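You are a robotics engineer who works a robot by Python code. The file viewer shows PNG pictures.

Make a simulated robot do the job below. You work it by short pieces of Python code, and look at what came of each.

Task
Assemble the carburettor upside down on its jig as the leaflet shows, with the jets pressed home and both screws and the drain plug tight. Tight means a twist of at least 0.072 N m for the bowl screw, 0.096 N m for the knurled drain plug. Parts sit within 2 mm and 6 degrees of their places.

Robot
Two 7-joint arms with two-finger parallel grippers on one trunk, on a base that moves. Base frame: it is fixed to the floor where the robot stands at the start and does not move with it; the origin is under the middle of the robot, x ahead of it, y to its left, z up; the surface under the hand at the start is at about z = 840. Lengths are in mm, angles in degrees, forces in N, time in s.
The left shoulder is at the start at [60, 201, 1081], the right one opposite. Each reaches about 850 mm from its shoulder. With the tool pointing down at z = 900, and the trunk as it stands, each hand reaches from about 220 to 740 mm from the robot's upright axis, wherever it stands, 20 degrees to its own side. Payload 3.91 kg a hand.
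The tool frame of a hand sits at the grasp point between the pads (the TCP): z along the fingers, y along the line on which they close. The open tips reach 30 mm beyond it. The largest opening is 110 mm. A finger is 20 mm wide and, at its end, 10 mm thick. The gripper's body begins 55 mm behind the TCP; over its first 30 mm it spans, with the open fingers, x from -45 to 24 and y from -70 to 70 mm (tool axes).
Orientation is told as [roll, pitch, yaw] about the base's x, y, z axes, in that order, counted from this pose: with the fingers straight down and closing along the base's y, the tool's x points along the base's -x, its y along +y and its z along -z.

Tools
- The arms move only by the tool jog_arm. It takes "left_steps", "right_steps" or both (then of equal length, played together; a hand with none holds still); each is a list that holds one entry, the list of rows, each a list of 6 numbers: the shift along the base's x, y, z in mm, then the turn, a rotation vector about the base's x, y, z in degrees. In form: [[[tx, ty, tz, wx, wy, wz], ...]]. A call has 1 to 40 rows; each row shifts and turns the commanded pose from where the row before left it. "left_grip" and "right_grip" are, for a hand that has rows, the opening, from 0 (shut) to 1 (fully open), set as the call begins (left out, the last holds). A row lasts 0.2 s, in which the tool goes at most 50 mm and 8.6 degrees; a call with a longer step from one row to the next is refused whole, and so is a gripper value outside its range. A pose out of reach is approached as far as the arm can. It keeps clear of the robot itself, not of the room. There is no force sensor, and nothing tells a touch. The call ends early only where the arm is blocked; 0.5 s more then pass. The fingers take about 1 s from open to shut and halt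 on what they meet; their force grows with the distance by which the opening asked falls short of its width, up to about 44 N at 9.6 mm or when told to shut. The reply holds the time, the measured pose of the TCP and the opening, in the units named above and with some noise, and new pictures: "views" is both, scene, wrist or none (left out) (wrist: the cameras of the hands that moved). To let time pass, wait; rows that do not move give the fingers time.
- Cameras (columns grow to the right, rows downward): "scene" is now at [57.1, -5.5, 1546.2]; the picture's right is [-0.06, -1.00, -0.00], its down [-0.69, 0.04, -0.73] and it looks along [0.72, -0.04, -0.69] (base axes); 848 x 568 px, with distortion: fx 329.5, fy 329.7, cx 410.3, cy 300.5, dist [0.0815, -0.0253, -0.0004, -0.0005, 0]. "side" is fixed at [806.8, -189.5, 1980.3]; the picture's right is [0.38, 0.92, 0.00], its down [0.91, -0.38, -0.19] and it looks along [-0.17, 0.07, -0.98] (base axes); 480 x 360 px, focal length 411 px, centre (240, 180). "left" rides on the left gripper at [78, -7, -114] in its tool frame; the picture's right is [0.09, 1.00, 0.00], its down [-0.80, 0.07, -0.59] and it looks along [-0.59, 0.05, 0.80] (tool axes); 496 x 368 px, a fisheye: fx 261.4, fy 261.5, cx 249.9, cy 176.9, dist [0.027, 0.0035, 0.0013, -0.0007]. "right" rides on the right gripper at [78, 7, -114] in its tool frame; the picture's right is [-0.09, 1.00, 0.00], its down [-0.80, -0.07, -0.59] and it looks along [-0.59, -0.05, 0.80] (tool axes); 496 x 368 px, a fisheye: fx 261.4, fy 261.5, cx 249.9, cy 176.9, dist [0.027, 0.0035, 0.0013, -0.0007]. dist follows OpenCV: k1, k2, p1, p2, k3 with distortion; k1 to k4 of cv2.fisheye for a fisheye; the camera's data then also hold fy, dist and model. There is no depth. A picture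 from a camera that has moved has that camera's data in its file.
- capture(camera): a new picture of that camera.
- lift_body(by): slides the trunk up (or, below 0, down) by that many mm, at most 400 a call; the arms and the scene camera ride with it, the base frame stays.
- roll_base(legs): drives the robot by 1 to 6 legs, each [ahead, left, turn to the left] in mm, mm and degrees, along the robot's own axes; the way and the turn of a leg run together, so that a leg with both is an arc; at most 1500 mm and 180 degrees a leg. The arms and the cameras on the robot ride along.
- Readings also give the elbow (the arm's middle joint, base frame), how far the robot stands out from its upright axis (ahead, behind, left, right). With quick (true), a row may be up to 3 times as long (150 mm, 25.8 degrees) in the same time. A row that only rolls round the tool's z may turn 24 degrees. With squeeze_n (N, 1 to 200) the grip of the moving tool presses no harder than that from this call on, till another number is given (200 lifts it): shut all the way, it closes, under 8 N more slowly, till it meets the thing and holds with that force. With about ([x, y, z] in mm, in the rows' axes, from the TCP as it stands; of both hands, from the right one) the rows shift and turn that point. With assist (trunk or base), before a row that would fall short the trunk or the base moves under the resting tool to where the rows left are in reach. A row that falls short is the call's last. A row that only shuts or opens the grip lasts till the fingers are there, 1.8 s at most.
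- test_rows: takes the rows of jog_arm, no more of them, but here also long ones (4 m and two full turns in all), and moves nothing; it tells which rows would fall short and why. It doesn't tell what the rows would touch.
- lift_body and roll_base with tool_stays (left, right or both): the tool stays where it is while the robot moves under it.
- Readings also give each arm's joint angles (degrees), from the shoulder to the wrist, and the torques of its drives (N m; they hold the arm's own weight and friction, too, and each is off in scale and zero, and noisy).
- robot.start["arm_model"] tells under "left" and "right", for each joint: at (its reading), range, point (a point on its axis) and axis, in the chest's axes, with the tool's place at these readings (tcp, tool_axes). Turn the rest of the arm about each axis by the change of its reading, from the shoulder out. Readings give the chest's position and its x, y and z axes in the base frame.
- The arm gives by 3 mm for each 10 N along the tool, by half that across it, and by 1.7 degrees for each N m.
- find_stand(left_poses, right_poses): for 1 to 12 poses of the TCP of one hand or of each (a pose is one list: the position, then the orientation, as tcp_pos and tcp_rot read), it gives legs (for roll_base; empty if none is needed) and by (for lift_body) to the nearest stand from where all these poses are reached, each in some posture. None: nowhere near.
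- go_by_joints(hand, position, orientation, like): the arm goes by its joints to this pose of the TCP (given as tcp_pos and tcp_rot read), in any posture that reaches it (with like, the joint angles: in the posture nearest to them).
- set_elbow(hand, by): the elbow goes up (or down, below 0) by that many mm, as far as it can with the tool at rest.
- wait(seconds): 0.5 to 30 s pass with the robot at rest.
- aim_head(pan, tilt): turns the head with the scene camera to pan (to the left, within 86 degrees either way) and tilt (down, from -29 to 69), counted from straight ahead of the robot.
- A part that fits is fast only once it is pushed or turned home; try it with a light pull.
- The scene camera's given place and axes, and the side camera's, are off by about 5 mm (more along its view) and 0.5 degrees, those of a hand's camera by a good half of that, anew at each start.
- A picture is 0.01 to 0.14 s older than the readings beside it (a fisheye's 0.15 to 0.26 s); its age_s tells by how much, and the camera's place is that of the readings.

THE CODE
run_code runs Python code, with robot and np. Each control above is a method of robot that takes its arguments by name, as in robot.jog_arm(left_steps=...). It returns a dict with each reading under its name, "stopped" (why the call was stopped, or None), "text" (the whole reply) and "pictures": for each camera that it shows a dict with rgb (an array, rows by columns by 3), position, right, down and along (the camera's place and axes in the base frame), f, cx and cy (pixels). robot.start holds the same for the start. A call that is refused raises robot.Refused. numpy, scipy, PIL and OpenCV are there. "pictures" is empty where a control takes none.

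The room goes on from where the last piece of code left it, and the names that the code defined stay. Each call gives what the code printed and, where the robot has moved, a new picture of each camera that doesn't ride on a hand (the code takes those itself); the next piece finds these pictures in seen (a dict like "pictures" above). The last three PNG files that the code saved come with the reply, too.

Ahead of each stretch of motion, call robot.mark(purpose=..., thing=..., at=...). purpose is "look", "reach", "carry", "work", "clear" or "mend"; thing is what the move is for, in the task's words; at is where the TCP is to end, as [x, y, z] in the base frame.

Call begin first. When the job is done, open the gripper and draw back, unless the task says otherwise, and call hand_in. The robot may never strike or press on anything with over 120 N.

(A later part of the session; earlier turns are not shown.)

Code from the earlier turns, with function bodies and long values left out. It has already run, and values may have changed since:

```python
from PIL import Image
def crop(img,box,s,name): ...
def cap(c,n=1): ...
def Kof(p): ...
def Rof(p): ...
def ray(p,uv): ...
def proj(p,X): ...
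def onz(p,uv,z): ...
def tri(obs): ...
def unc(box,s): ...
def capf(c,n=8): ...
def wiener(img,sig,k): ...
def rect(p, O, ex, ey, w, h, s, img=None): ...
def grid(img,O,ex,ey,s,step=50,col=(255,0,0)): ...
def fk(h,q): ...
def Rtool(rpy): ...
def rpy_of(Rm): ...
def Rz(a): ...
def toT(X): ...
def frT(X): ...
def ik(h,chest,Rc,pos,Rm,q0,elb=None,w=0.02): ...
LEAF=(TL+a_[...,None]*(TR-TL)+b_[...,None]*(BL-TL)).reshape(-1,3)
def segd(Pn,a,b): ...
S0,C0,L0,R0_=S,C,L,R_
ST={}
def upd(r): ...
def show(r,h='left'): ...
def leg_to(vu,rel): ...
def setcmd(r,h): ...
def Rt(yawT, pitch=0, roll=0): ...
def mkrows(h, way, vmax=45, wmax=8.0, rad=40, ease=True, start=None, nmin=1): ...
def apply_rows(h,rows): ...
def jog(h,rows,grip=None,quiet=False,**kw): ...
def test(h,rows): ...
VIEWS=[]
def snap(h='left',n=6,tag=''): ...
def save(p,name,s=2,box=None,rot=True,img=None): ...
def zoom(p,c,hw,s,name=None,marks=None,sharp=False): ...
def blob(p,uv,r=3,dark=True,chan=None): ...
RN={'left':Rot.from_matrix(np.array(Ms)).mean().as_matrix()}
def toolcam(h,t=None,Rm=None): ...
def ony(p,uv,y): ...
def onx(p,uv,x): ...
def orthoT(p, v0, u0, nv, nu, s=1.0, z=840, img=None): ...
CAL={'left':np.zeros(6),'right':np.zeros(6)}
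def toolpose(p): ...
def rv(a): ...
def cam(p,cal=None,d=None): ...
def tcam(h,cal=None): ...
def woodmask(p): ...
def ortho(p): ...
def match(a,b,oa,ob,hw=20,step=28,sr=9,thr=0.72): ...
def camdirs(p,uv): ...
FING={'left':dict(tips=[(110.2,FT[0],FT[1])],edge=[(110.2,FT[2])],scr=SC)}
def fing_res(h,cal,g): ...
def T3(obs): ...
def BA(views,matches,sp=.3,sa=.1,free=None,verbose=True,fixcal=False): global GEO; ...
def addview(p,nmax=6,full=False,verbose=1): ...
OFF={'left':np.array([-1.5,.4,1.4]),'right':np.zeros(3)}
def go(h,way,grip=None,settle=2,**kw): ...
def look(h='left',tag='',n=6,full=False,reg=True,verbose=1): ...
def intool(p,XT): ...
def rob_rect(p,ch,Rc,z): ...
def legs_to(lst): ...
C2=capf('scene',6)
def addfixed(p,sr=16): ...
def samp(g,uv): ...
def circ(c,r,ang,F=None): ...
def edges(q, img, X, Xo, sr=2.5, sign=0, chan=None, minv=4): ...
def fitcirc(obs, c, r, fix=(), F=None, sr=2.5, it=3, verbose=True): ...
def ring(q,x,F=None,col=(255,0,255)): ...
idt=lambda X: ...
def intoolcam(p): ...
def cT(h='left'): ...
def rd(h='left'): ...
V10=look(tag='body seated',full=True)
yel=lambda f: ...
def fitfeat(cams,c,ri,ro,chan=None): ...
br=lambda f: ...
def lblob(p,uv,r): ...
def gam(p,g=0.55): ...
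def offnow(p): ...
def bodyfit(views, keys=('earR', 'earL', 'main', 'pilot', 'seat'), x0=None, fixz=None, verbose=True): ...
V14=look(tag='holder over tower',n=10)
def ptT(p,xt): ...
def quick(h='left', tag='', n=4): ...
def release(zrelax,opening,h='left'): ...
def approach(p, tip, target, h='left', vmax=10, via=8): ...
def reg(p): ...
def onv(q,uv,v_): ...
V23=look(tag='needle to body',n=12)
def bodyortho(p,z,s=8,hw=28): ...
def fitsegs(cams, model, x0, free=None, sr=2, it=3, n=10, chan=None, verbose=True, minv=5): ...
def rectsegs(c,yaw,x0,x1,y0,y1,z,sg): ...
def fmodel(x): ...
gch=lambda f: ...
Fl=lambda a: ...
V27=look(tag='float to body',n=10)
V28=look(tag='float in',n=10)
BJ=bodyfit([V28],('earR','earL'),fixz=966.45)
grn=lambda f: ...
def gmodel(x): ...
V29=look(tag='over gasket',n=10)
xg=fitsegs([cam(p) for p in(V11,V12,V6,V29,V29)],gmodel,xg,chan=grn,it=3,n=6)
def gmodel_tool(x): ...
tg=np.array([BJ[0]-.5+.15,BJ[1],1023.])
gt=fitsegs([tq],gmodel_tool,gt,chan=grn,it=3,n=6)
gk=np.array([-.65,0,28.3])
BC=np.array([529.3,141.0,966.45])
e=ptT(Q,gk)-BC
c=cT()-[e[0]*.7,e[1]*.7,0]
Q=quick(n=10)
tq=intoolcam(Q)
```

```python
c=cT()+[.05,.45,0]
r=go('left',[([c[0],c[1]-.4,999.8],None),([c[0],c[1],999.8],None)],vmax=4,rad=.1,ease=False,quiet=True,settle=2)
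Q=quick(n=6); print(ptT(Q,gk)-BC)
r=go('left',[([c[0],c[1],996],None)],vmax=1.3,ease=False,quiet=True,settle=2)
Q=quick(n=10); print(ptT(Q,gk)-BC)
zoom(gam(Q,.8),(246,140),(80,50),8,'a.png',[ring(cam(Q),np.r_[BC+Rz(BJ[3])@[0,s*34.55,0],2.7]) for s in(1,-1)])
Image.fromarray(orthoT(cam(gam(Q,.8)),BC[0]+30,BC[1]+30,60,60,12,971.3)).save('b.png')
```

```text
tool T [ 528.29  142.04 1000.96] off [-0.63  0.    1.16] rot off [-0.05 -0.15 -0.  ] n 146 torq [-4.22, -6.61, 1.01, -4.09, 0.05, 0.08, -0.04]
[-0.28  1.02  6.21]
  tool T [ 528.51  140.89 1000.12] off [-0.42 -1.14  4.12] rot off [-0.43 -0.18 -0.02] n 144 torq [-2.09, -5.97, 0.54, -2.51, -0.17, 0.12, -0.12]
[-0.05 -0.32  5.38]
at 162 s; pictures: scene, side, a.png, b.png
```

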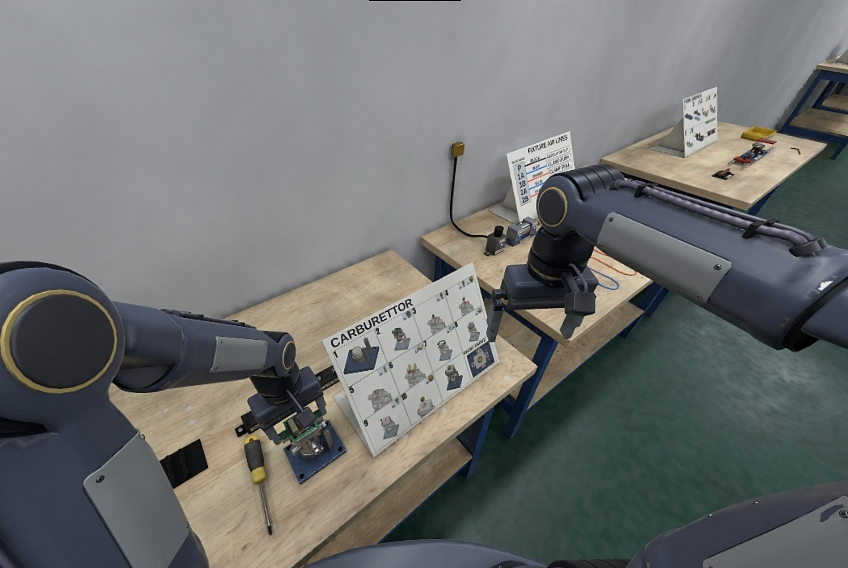

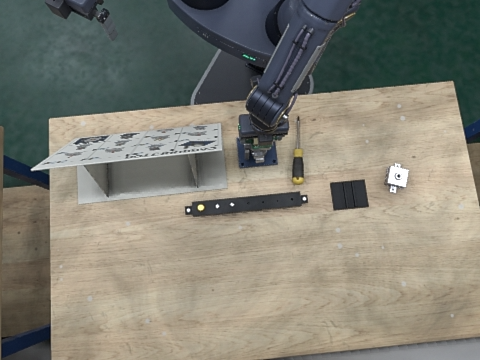

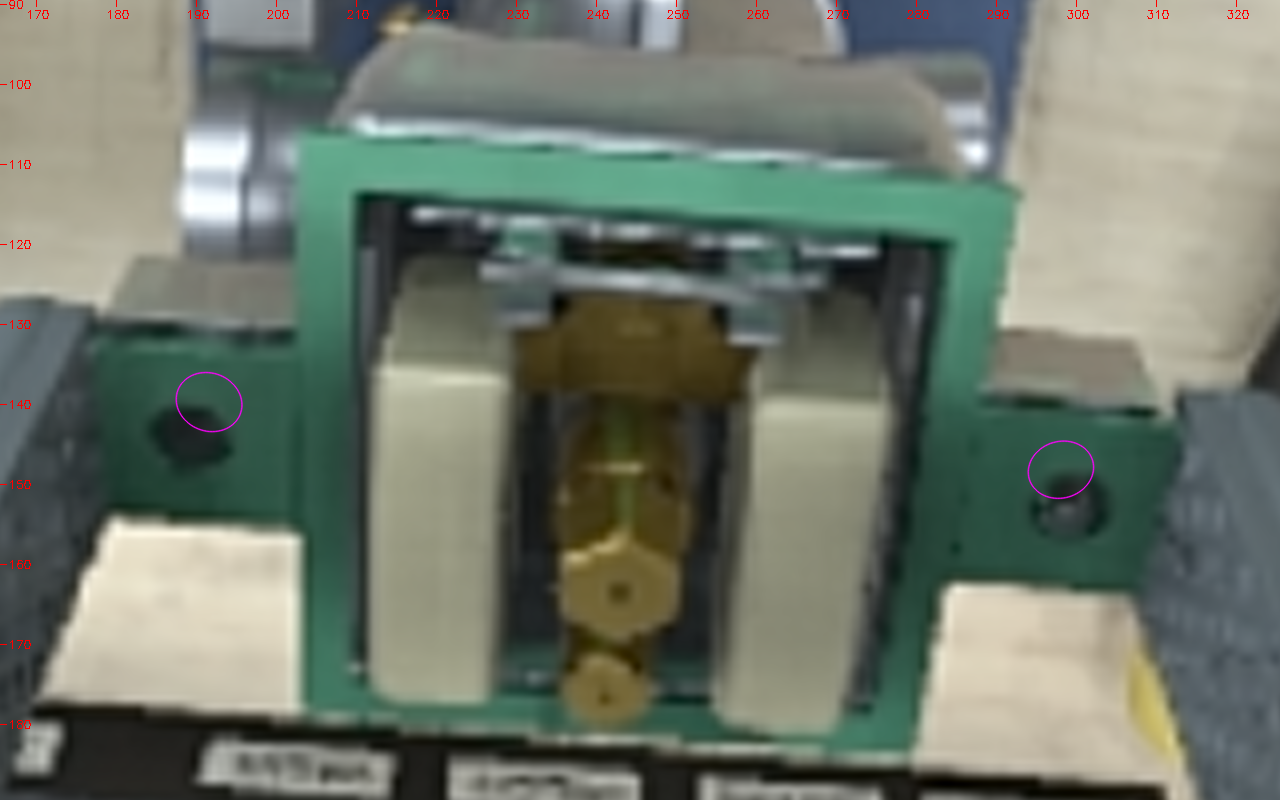

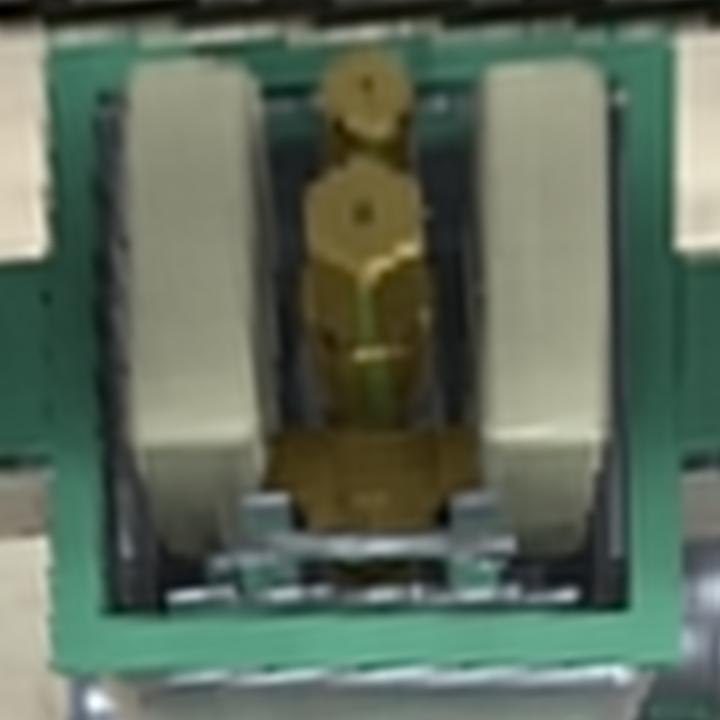

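```python
c=cT()
r=go('left',[([c[0]+.1,c[1]-.45,999.6],None)],vmax=4,ease=False,quiet=True,settle=3)
Q=quick(n=6); print(ptT(Q,gk)-BC)
robot.mark(purpose='clear',thing='gasket',at=frT([556,150,1040]).tolist())
jog('left',np.zeros((1,6)),grip=96,quiet=True,squeeze_n=200)
Q=quick(n=10); x1=fitsegs([cam(Q)],gmodel,np.r_[BC+[0,0,.8],.4,xg[4:]],free=[0,1,2,3],chan=grn,it=4,n=6,sr=3)
zoom(gam(Q,.8),(246,140),(80,50),8,'a.png',[ring(cam(Q),np.r_[BC+Rz(BJ[3])@[0,s*34.55,1.5],2.7]) for s in(1,-1)])
```

```text
tool T [ 528.74  141.21 1000.66] off [-0.28 -0.38  1.06] rot off [-0.05 -0.16 -0.03] n 146 torq [-4.15, -6.69, 0.98, -4.07, 0.03, 0.06, -0.05]
[0.17 0.19 5.91]
  tool T [ 528.73  140.9  1001.43] off [-0.29 -0.69  1.83] rot off [ 0.01 -0.16 -0.04] n 146 torq [-3.78, -7.16, 1.05, -3.74, 0.05, 0.01, -0.08]
fit [530.45 141.18 965.43   0.83  26.27  21.42  42.28   8.24] n 79 medres 0.34
at 164 s; pictures: scene, side, a.png
```

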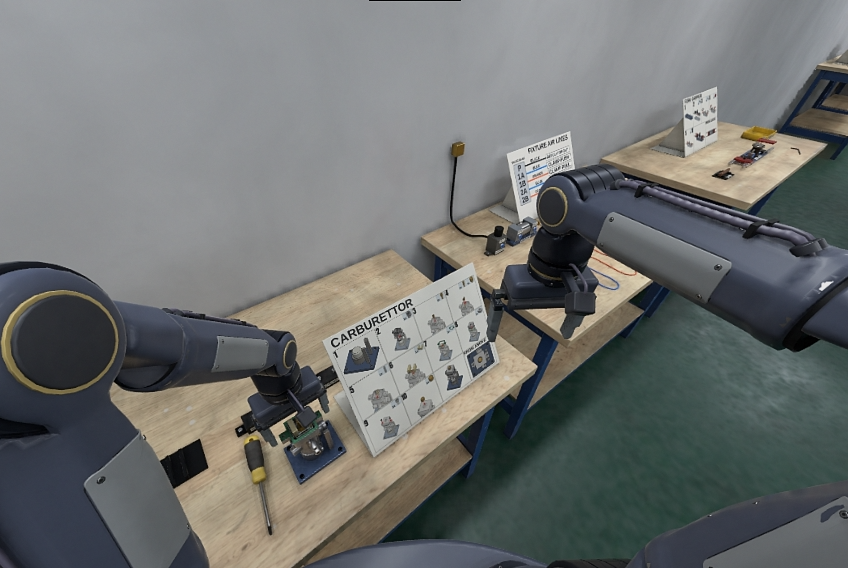

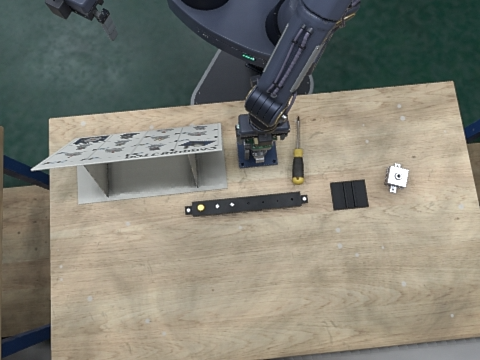

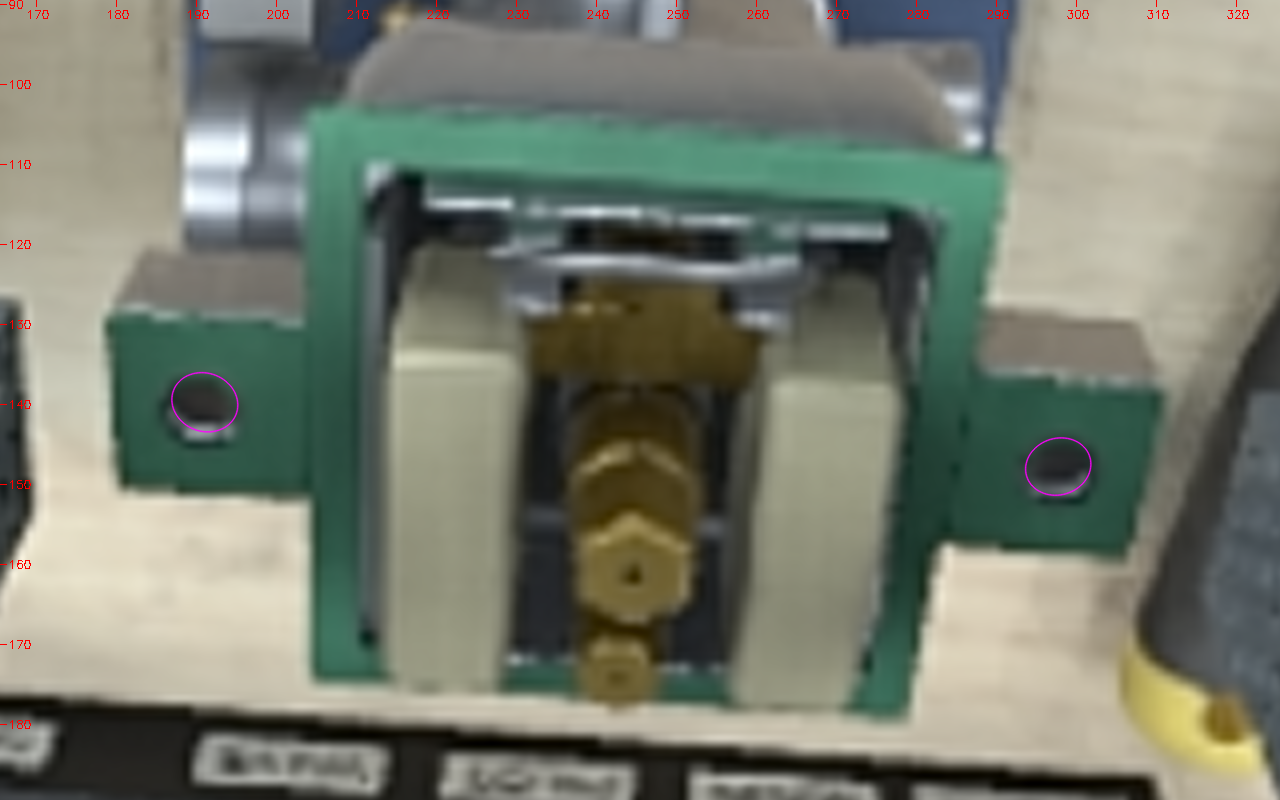

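```python
import inspect
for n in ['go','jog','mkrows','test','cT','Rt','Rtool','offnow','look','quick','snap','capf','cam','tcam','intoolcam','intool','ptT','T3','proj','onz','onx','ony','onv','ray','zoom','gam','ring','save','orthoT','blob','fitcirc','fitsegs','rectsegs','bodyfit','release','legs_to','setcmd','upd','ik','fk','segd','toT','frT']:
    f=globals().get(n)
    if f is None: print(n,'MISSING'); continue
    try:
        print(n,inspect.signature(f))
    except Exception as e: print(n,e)
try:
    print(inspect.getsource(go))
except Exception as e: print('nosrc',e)
print(ST['text'] if 'text' in ST else ST)
print(cT('left'),OFF)
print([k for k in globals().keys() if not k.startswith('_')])
```

```text
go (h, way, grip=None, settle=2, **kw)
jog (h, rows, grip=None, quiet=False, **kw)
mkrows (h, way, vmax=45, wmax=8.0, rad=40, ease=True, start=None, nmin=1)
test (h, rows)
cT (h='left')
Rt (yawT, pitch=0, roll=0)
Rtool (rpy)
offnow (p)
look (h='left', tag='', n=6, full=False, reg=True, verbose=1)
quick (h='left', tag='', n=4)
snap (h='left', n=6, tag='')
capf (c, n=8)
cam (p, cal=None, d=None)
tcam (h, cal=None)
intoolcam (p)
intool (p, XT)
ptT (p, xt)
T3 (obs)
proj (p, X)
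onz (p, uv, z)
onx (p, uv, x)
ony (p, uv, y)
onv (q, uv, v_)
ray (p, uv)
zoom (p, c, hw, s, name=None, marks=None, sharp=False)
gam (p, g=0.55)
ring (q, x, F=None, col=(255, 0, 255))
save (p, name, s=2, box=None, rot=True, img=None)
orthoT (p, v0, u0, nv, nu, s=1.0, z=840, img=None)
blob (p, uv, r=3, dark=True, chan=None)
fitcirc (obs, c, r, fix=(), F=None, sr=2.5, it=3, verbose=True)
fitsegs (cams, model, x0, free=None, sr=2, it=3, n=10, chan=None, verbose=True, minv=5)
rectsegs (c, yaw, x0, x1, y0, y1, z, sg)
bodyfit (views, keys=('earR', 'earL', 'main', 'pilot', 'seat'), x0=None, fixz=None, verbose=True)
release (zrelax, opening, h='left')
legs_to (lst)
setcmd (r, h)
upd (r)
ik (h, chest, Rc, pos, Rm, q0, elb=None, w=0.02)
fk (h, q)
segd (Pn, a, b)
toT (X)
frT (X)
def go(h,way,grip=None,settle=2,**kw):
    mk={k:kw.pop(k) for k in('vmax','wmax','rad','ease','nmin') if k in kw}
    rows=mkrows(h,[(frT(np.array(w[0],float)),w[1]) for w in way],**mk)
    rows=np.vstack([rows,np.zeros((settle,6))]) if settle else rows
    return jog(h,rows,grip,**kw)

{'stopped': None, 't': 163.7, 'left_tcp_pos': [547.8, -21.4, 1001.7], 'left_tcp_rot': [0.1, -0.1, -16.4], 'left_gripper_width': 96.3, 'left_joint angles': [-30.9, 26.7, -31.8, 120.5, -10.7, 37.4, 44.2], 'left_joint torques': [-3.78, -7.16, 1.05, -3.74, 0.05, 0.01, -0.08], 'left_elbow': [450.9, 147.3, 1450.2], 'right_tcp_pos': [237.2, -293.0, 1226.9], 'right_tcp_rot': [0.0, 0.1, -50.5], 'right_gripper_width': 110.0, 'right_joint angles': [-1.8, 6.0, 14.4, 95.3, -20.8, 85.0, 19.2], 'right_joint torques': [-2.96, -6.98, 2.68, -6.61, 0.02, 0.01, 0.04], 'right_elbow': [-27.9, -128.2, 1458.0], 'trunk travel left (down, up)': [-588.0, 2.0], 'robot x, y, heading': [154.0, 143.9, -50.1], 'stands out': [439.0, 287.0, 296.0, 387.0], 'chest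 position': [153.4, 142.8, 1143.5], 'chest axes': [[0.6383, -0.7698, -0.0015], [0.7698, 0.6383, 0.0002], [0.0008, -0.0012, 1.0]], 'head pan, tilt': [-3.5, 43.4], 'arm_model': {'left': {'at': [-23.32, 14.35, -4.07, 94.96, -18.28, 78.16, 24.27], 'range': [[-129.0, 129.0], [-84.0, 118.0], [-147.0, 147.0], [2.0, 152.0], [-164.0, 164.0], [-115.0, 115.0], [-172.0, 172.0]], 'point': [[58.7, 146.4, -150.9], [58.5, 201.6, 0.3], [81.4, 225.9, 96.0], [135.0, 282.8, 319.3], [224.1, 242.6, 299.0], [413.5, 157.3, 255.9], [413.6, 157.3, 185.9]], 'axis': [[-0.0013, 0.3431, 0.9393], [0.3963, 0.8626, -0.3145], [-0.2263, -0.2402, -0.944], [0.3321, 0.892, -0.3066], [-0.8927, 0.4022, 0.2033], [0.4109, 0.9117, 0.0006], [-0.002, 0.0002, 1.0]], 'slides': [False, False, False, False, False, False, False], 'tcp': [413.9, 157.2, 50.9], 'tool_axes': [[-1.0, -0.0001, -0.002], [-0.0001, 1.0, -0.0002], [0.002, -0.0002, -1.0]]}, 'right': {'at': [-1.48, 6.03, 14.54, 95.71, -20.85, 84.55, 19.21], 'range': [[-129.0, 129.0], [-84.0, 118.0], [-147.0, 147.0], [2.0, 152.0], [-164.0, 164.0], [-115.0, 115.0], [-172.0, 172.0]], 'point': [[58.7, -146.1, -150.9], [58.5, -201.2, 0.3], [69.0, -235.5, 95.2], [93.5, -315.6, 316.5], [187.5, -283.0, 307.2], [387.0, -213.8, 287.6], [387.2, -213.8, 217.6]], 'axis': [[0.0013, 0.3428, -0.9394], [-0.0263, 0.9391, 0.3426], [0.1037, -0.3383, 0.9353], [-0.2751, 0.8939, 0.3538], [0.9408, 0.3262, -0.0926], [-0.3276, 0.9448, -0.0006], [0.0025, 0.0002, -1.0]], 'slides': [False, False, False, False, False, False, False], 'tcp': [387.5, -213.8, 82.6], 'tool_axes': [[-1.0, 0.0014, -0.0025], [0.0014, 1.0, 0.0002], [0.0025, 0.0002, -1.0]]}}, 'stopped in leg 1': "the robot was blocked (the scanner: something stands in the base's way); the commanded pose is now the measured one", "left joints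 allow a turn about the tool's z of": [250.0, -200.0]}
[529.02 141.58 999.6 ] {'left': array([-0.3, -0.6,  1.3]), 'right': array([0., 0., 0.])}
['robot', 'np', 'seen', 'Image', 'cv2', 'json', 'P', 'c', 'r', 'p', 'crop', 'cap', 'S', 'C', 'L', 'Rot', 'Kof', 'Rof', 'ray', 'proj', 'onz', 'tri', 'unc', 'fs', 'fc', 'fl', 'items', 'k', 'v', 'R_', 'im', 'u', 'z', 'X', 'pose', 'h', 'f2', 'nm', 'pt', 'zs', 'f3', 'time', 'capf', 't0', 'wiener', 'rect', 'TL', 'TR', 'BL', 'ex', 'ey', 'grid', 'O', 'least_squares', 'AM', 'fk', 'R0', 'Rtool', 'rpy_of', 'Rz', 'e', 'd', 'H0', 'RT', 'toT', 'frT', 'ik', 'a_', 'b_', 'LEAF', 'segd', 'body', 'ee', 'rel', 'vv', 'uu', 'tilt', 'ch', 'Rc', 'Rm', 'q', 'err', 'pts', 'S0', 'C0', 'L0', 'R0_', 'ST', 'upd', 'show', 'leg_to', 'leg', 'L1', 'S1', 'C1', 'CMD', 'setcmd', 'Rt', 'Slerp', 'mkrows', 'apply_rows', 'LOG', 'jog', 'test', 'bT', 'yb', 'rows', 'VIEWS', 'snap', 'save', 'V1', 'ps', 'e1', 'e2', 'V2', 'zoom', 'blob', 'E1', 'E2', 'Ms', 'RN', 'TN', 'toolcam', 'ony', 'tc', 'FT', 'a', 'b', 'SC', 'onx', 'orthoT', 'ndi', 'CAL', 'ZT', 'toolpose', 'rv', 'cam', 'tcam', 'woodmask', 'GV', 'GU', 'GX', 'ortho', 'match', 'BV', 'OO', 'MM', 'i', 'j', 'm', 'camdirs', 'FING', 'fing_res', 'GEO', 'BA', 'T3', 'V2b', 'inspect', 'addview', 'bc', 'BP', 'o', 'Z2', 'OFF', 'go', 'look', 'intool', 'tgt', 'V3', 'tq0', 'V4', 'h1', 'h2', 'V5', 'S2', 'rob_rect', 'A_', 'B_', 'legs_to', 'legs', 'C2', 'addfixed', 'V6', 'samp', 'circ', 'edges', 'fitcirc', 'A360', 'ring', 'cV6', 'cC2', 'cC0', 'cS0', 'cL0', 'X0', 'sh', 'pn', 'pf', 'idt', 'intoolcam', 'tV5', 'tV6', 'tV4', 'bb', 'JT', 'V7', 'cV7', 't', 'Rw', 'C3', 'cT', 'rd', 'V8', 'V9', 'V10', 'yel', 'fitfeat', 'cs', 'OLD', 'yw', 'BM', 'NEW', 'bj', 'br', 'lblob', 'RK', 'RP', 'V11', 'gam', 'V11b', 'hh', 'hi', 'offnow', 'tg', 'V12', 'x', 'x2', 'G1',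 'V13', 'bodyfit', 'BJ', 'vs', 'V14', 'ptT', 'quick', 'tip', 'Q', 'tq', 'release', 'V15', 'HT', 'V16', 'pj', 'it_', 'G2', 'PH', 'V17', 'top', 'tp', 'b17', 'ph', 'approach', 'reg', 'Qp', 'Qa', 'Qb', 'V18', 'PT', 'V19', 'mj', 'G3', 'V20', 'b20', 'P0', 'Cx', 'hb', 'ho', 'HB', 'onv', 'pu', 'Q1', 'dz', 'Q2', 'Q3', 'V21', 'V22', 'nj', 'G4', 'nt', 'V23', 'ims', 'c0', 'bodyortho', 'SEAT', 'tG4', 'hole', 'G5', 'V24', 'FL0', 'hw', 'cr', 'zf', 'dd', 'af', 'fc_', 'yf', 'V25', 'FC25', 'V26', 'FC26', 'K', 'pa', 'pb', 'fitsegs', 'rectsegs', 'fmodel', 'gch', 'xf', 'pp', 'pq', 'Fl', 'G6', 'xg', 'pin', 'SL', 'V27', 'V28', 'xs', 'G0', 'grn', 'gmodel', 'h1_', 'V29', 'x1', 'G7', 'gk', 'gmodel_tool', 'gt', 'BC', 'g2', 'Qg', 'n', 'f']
at 164 s; pictures: none, as the robot has not moved
```

```python
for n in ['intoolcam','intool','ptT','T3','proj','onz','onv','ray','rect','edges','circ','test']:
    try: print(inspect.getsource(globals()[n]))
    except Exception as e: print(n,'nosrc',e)
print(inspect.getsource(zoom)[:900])
print(FING, RN.keys() if hasattr(RN,'keys') else RN, CAL)
print(LEAF.shape, LEAF.min(0), LEAF.max(0))
```

```text
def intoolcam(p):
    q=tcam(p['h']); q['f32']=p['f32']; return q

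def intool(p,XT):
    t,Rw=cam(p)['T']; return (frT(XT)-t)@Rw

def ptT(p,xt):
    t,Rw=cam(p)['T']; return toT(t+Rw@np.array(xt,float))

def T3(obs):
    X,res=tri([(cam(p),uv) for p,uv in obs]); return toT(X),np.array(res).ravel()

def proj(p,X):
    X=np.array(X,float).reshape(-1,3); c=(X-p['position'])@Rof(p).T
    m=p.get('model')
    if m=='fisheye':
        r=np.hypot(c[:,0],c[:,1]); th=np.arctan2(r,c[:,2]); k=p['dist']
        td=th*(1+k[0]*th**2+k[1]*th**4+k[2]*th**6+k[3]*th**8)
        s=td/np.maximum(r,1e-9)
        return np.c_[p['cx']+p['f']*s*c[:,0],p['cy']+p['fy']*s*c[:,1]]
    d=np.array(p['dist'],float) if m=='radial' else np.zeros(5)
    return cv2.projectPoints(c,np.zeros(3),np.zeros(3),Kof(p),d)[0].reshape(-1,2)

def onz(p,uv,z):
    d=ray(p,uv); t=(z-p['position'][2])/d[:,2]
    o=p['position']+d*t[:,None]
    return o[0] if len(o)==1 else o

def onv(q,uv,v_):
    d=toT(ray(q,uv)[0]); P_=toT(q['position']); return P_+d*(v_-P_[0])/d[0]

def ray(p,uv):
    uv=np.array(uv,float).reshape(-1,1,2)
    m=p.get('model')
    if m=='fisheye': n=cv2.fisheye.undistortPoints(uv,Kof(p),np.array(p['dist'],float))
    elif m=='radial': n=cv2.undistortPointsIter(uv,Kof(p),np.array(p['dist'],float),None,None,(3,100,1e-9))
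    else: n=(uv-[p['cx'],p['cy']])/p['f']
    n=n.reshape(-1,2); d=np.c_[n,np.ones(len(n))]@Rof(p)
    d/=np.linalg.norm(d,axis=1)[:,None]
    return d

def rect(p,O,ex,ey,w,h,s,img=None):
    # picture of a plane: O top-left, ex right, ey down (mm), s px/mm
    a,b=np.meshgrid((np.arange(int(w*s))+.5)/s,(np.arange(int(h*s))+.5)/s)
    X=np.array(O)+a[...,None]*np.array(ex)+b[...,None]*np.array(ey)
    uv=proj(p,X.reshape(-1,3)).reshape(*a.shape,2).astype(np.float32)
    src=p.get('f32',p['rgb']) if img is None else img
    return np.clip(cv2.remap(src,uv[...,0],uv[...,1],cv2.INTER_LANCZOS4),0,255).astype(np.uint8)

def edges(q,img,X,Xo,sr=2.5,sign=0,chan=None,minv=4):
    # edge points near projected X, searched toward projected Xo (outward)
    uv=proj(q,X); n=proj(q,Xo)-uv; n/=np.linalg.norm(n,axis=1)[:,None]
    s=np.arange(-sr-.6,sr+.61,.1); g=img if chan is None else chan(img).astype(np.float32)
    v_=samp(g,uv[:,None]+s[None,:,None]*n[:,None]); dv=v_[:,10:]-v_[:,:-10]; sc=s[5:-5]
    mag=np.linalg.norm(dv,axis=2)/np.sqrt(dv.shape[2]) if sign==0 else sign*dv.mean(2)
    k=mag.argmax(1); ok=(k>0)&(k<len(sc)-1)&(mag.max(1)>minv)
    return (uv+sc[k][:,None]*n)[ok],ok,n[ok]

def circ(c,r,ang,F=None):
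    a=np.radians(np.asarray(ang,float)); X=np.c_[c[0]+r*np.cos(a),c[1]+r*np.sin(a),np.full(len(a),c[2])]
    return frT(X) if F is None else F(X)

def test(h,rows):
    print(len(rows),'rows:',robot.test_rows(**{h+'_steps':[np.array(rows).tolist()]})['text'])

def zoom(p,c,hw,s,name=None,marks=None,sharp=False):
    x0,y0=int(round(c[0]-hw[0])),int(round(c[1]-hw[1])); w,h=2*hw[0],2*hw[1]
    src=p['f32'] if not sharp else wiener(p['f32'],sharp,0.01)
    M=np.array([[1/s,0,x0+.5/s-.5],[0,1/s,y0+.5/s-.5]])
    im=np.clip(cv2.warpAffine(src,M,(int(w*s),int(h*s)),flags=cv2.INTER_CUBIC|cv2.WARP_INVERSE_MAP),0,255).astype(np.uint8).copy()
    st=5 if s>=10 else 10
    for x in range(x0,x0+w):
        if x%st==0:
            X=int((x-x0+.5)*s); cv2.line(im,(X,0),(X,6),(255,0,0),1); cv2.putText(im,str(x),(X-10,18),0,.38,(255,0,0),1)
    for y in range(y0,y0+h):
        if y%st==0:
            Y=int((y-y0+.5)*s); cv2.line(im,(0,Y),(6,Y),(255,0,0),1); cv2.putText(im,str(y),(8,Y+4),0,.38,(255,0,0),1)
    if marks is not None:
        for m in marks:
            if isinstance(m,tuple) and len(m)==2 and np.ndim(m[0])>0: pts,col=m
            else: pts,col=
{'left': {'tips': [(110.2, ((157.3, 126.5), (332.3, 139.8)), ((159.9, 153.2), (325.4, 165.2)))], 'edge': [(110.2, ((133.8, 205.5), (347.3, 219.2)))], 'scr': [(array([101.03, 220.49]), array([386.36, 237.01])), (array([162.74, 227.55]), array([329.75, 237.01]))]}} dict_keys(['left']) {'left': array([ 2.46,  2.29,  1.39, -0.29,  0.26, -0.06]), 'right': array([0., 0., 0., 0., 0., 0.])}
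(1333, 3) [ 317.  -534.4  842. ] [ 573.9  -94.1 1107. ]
at 164 s; pictures: none, as the robot has not moved
```

```python
C4=capf('scene',6); S4=capf('side',6)
save(C4,'a.png',s=1.8); save(S4,'b.png',s=2.5)
import os; print([f for f in os.listdir('.') if f.endswith('.png')])
for nm in ['V6','V7','V10','V13','V14','V23','V29']:
    p=globals()[nm]; q=cam(p); print(nm,toT(q['position']).round(0),proj(q,frT([645,515,862])).round(0))
```

```text
['left0.png', 'a.png', 'c.png', 'side0.png', 'right0.png', 'scene0.png', 'b.png']
V6 [ 506.  135. 1184.] [[458. 146.]]
V7 [ 447.  136. 1125.] [[461. 195.]]
V10 [ 479.  136. 1140.] [[465. 174.]]
V13 [ 479.  136. 1154.] [[461. 169.]]
V14 [ 448.  135. 1138.] [[458. 189.]]
V23 [ 433.  137. 1155.] [[448. 189.]]
V29 [ 599.  375. 1014.] [[434. 119.]]
at 164 s; pictures: a.png, b.png
```

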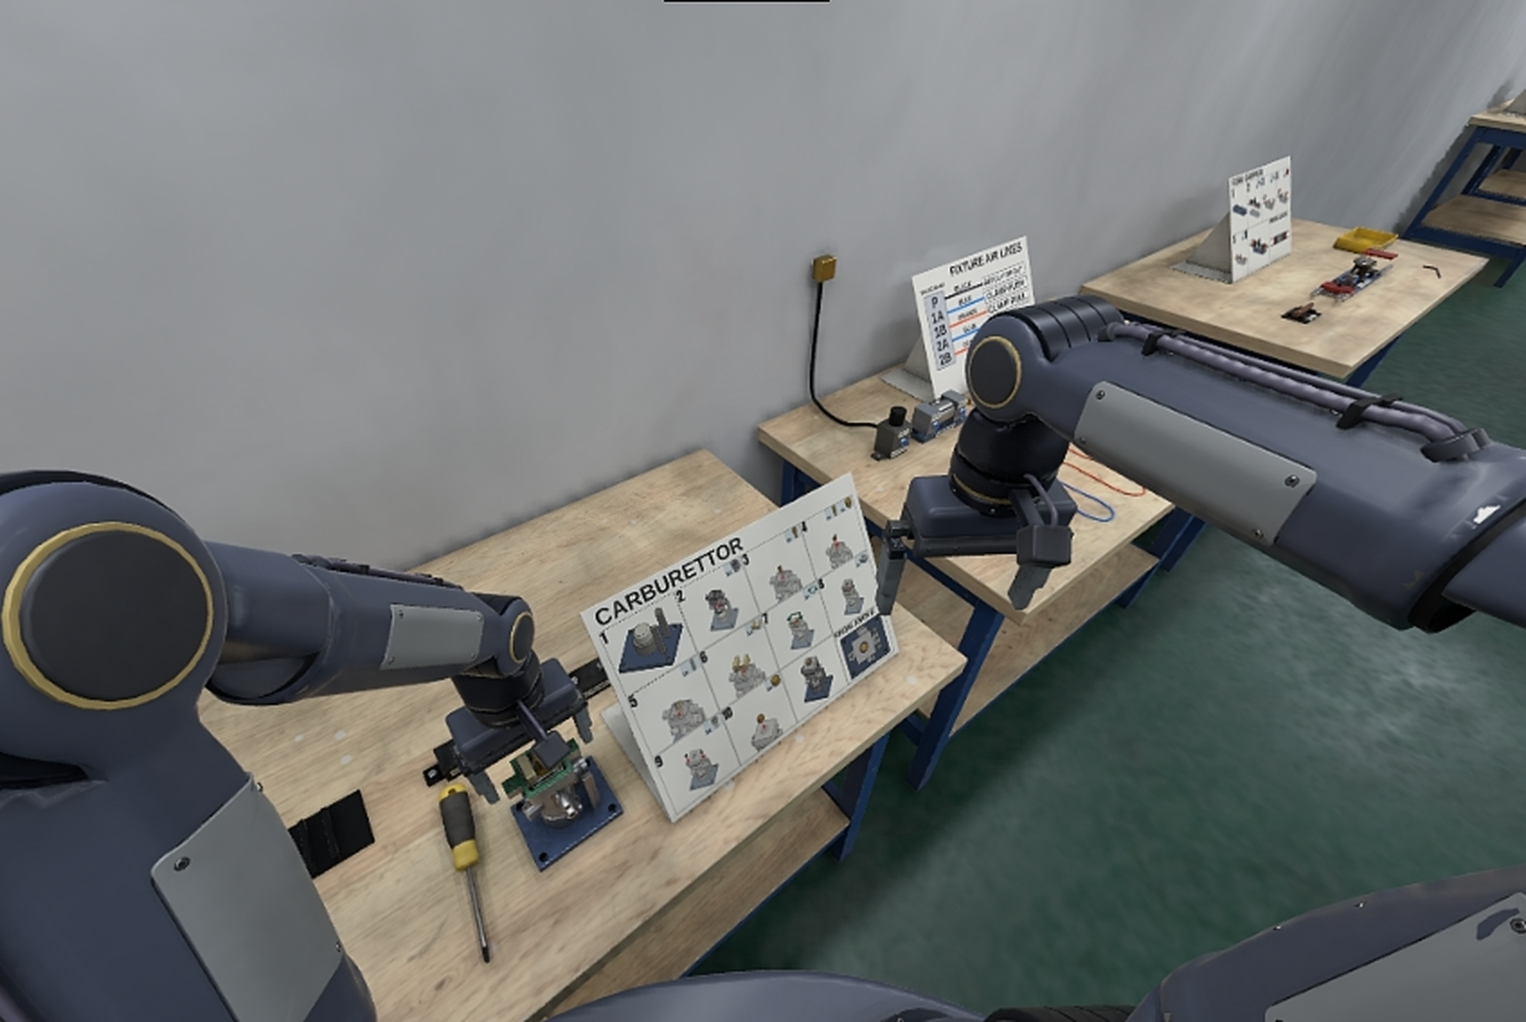

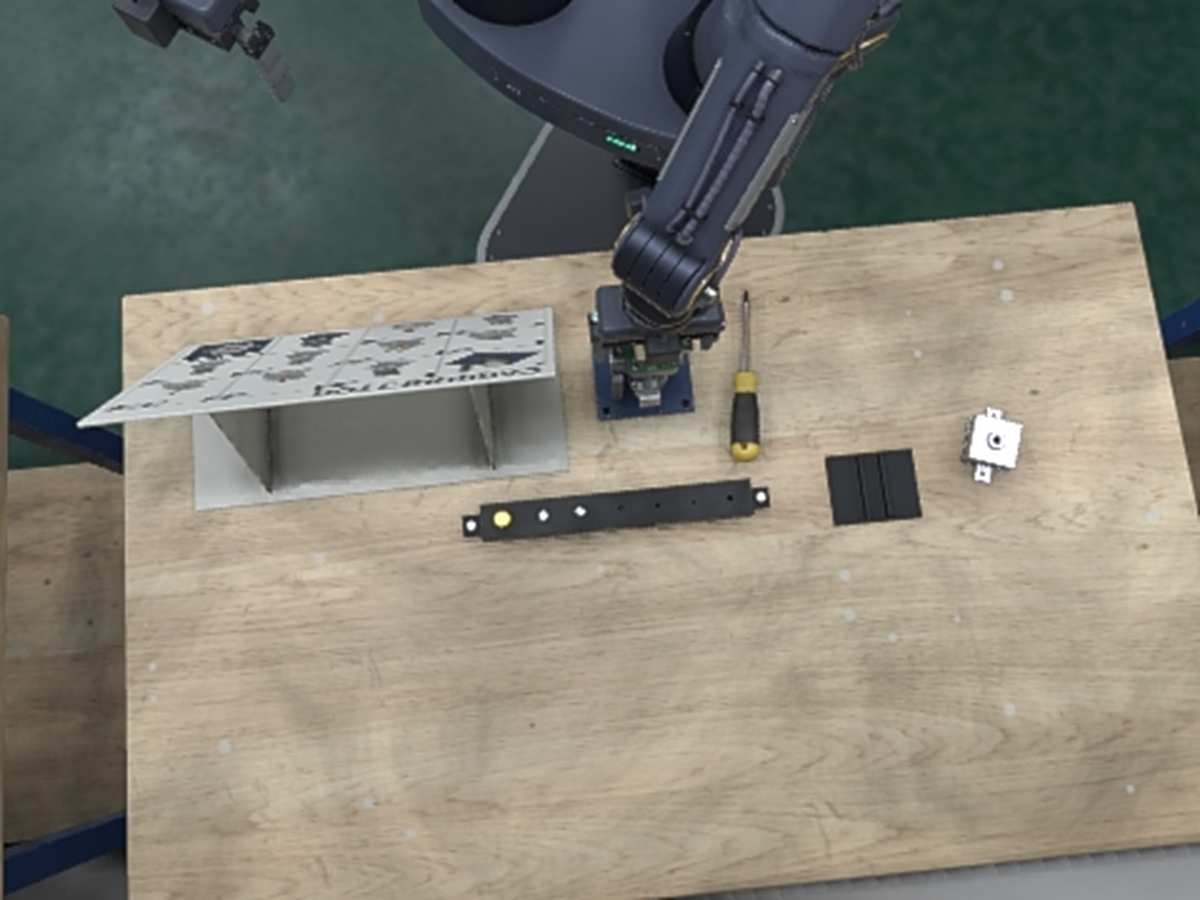

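```python
ims=[]
for nm,p in [('S4',S4),('V29',V29),('V28',V28),('V10',V10),('V23',V23),('V14',V14)]:
    q=cam(p); c_=proj(q,frT([645,515,855]))[0]; print(nm,toT(q['position']).round(0),c_)
    hw_=(20,20) if nm=='S4' else (50,50) if nm in('V29','V28') else (25,25)
    ims.append(zoom(p,c_,hw_,500/(2*hw_[0])))
Image.fromarray(np.vstack([np.hstack(ims[:3]),np.hstack(ims[3:])])).save('a.png')
for nm in ['C0','C2','C3','C4','V1','V2']:
    p=globals()[nm]; q=cam(p); print(nm,toT(q['position']).round(0),proj(q,frT([[442,40,842],[588,40,1105],[442,-380,842]])).round(0).tolist())
```

```text
S4 [ 827.   56. 1980.] [397.26 176.07]
V29 [ 599.  375. 1014.] [428.84 115.05]
V28 [ 476.  139. 1154.] [455.23 169.13]
V10 [ 479.  136. 1140.] [463.14 172.05]
V23 [ 433.  137. 1155.] [446.43 187.02]
V14 [ 448.  135. 1138.] [456.07 186.17]
C0 [  50.   12. 1546.] [[439.0, 407.0], [458.0, 279.0], [644.0, 455.0]]
C2 [ 147.  152. 1609.] [[372.0, 455.0], [322.0, 339.0], [499.0, 362.0]]
C3 [ 144.  153. 1610.] [[372.0, 455.0], [322.0, 338.0], [499.0, 362.0]]
C4 [ 148.  147. 1609.] [[370.0, 458.0], [319.0, 341.0], [498.0, 364.0]]
V1 [ 818.   -9. 1252.] [[32.0, 17.0], [-51.0, 15.0], [92.0, 202.0]]
V2 [ 923.  -27. 1136.] [[-51.0, 37.0], [-197.0, 84.0], [34.0, 229.0]]
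at 164 s; pictures: a.png
```

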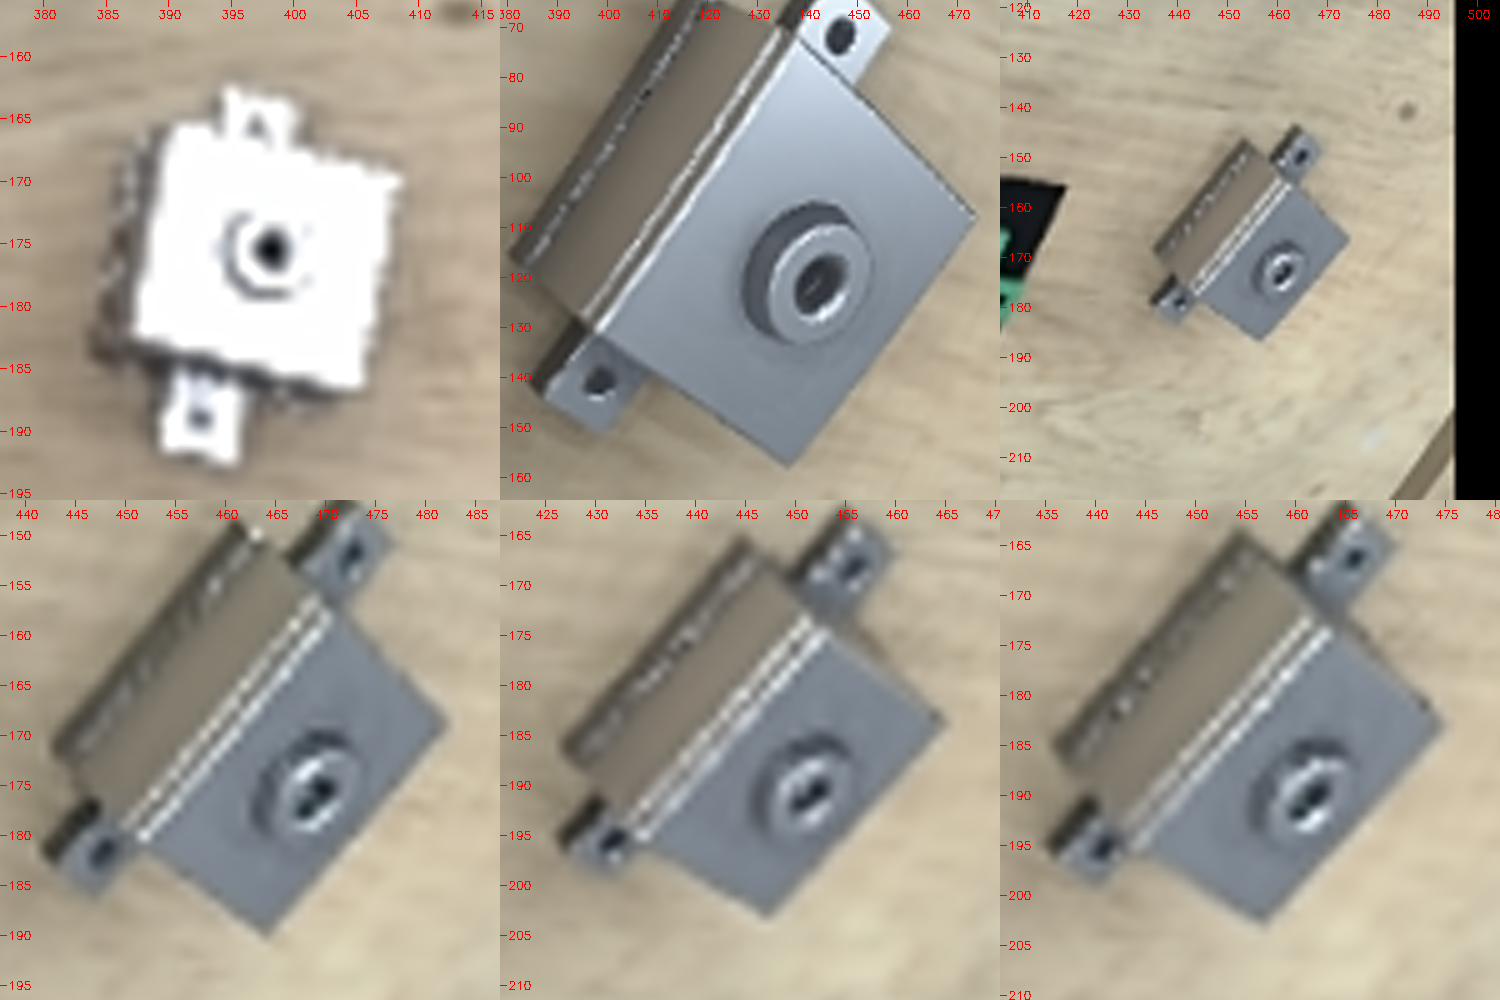

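```python
np.set_printoptions(precision=2,suppress=True)
obs={'c1':[(V29,(437.5,72)),(V10,(470.5,157.5)),(V23,(452.5,174.5)),(S0,(391,165.3))],
'c2':[(V29,(473.3,108)),(V10,(482,168.7)),(V23,(465,183.5)),(S0,(408.3,169.5))],
'c3':[(V29,(436,157.5)),(V10,(464,190)),(V23,(447,203.2)),(S0,(405,186.6))],
'c4':[(V29,(398,131.5)),(V10,(451.5,181)),(V23,(434,195.5)),(S0,(387.5,182.5))],
'e1':[(V29,(446.5,72)),(V10,(472.3,152)),(V23,(455.5,168)),(S0,(397,165.5))],
'e2':[(V29,(398.3,141)),(V10,(447.7,181.3)),(V23,(431.5,195.5)),(S0,(392.5,189))],
'b':[(V29,(442.2,120.8)),(V10,(469,175.5)),(V23,(451.3,190.5)),(S0,(398.2,175.3))]}
BW={}
for k,o in obs.items():
    BW[k],r_=T3(o); print(k,BW[k],r_)
d=BW['e2']-BW['e1']; print(np.linalg.norm(d),np.degrees(np.arctan2(d[1],d[0])))
for a,b in [('c1','c4'),('c2','c3'),('c1','c2'),('c4','c3')]:
    d=BW[b]-BW[a]; print(a,b,np.linalg.norm(d),np.degrees(np.arctan2(d[1],d[0])))
# leaflet
q=cam(C0); A_=np.array([588,40,1105.]);B_=np.array([442,40,842.]); dn=(B_-A_)/np.linalg.norm(B_-A_)
im=rect(q,frT(A_+[0,15,0]+dn*80),frT([0,-1,0]),frT(dn),450,230,3.4); Image.fromarray(im).save('a.png')
q=cam(C2); im=rect(q,frT(A_+[0,15,0]+dn*80),frT([0,-1,0]),frT(dn),450,230,3.4); Image.fromarray(im).save('b.png')
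print([ (i,v_.get('tag'),toT(cam(v_)['position']).round(0).tolist()) for i,v_ in enumerate(VIEWS)])
```

```text
c1 [611.34 502.16 863.8 ] [ 0.31  0.32  0.02 -0.06  0.36 -0.17 -0.25  0.23]
c2 [627.75 548.46 864.25] [-0.27 -0.43  0.27 -0.14  0.06  0.17 -0.07  0.19]
c3 [674.53 530.56 865.28] [-0.14 -0.1  -0.06 -0.08  0.33  0.06 -0.12  0.14]
c4 [658.48 484.63 865.08] [-0.22 -0.19 -0.16 -0.17  0.38  0.18 -0.07  0.11]
e1 [610.19 527.39 843.14] [-0.49 -0.76  0.26 -0.15  0.46  0.12 -0.17  0.43]
e2 [675.09 503.92 843.28] [-0.53 -0.65 -0.04  0.3   0.45 -0.11 -0.07  0.17]
b [642.02 515.94 869.2 ] [-0.46 -1.08 -0.03  0.11  0.27  0.19  0.01  0.14]
69.01305230304939 -19.883291421991878
c1 c4 50.3142575861042 -20.405381849220802
c2 c3 50.10232893687959 -20.93415899756333
c1 c2 49.11949388908295 70.48650562788772
c4 c3 48.65929658998464 70.74021195252755
[(0, 'to body 1', [818.0, -9.0, 1252.0]), (1, 'to body 2', [923.0, -27.0, 1136.0]), (2, 'to body 2b', [923.0, -27.0, 1134.0]), (3, 'to body 2b', [923.0, -27.0, 1134.0]), (4, 'at body', [923.0, -20.0, 1055.0]), (5, 'body gripped', [921.0, -21.0, 1055.0]), (6, 'carry', [689.0, 175.0, 1189.0]), (7, 'to jig 1', [506.0, 135.0, 1184.0]), (8, 'over peg', [447.0, 136.0, 1125.0]), (9, 'on peg', [448.0, 136.0, 1094.0]), (10, 'on peg 2', [448.0, 136.0, 1094.0]), (11, 'body seated', [479.0, 136.0, 1140.0]), (12, 'over holder', [598.0, 210.0, 1038.0]), (13, 'at holder', [598.0, 211.0, 1009.0]), (14, 'holder gripped', [599.0, 211.0, 1009.0]), (15, 'holder to body', [479.0, 136.0, 1154.0]), (16, 'holder over tower', [448.0, 135.0, 1138.0]), (17, '', [448.0, 136.0, 1130.0]), (18, '', [448.0, 136.0, 1126.0]), (19, '', [448.0, 136.0, 1119.0]), (20, '', [448.0, 136.0, 1114.0]), (21, '', [448.0, 136.0, 1113.0]), (22, 'holder in', [474.0, 134.0, 1147.0]),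 (23, 'over pilot', [600.0, 131.0, 1032.0]), (24, '', [602.0, 131.0, 1009.0]), (25, 'pilot gripped', [602.0, 130.0, 1009.0]), (26, 'pilot to body', [466.0, 135.0, 1154.0]), (27, '', [464.0, 136.0, 1130.0]), (28, '', [465.0, 136.0, 1126.0]), (29, '', [465.0, 135.0, 1121.0]), (30, '', [465.0, 135.0, 1116.0]), (31, '', [465.0, 135.0, 1115.0]), (32, '', [465.0, 135.0, 1116.0]), (33, '', [465.0, 135.0, 1116.0]), (34, 'pilot in', [474.0, 136.0, 1149.0]), (35, 'over main', [595.0, 171.0, 1027.0]), (36, '', [598.0, 170.0, 1008.0]), (37, 'main gripped', [597.0, 171.0, 1008.0]), (38, 'main to body', [517.0, 135.0, 1158.0]), (39, '', [446.0, 135.0, 1136.0]), (40, '', [447.0, 136.0, 1130.0]), (41, '', [447.0, 135.0, 1125.0]), (42, '', [447.0, 135.0, 1124.0]), (43, '', [447.0, 135.0, 1123.0]), (44, '', [447.0, 136.0, 1126.0]), (45, '', [447.0, 135.0, 1121.0]), (46, '', [466.0, 136.0, 1116.0]), (47, '', [466.0, 136.0, 1117.0]), (48, '', [466.0, 135.0, 1117.0]), (49, '', [466.0, 136.0, 1117.0]), (50, '', [465.0, 136.0, 1119.0]), (51, 'jets in', [479.0, 136.0, 1150.0]), (52, 'over needle', [592.0, 91.0, 1032.0]), (53, '', [593.0, 92.0, 1014.0]), (54, '', [593.0, 90.0, 1013.0]), (55, 'needle gripped', [593.0, 90.0, 1013.0]), (56, 'needle to body', [433.0, 137.0, 1155.0]), (57, '', [432.0, 136.0, 1124.0]), (58, '', [432.0, 137.0, 1120.0]), (59, '', [433.0, 136.0, 1121.0]), (60, '', [431.0, 136.0, 1120.0]), (61, '', [593.0, 90.0, 1022.0]), (62, '', [592.0, 90.0, 1014.0]), (63, '', [592.0, 90.0, 1019.0]), (64, 'needle regripped', [593.0, 91.0, 1018.0]), (65, '', [593.0, 91.0, 1030.0]), (66, '', [432.0, 136.0, 1126.0]), (67, '', [432.0, 136.0, 1120.0]), (68, '', [432.0, 135.0, 1120.0]), (69, 'needle in', [468.0, 134.0, 1154.0]), (70, 'to float', [832.0, 339.0, 1099.0]), (71, 'over float', [864.0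, 315.0, 1015.0]), (72, '', [864.0, 315.0, 997.0]), (73, 'float gripped', [865.0, 314.0, 996.0]), (74, 'float to body', [450.0, 135.0, 1157.0]), (75, '', [452.0, 135.0, 1124.0]), (76, '', [451.0, 136.0, 1120.0]), (77, '', [451.0, 136.0, 1118.0]), (78, 'float in', [476.0, 139.0, 1154.0]), (79, 'over gasket', [599.0, 375.0, 1014.0]), (80, '', [597.0, 377.0, 990.0]), (81, 'gasket gripped', [596.0, 376.0, 990.0]), (82, '', [596.0, 377.0, 1029.0]), (83, '', [448.0, 135.0, 1136.0]), (84, '', [449.0, 136.0, 1115.0]), (85, '', [448.0, 135.0, 1113.0]), (86, '', [448.0, 137.0, 1114.0]), (87, '', [448.0, 136.0, 1113.0]), (88, '', [448.0, 136.0, 1113.0]), (89, '', [448.0, 135.0, 1114.0])]
at 164 s; pictures: a.png, b.png
```

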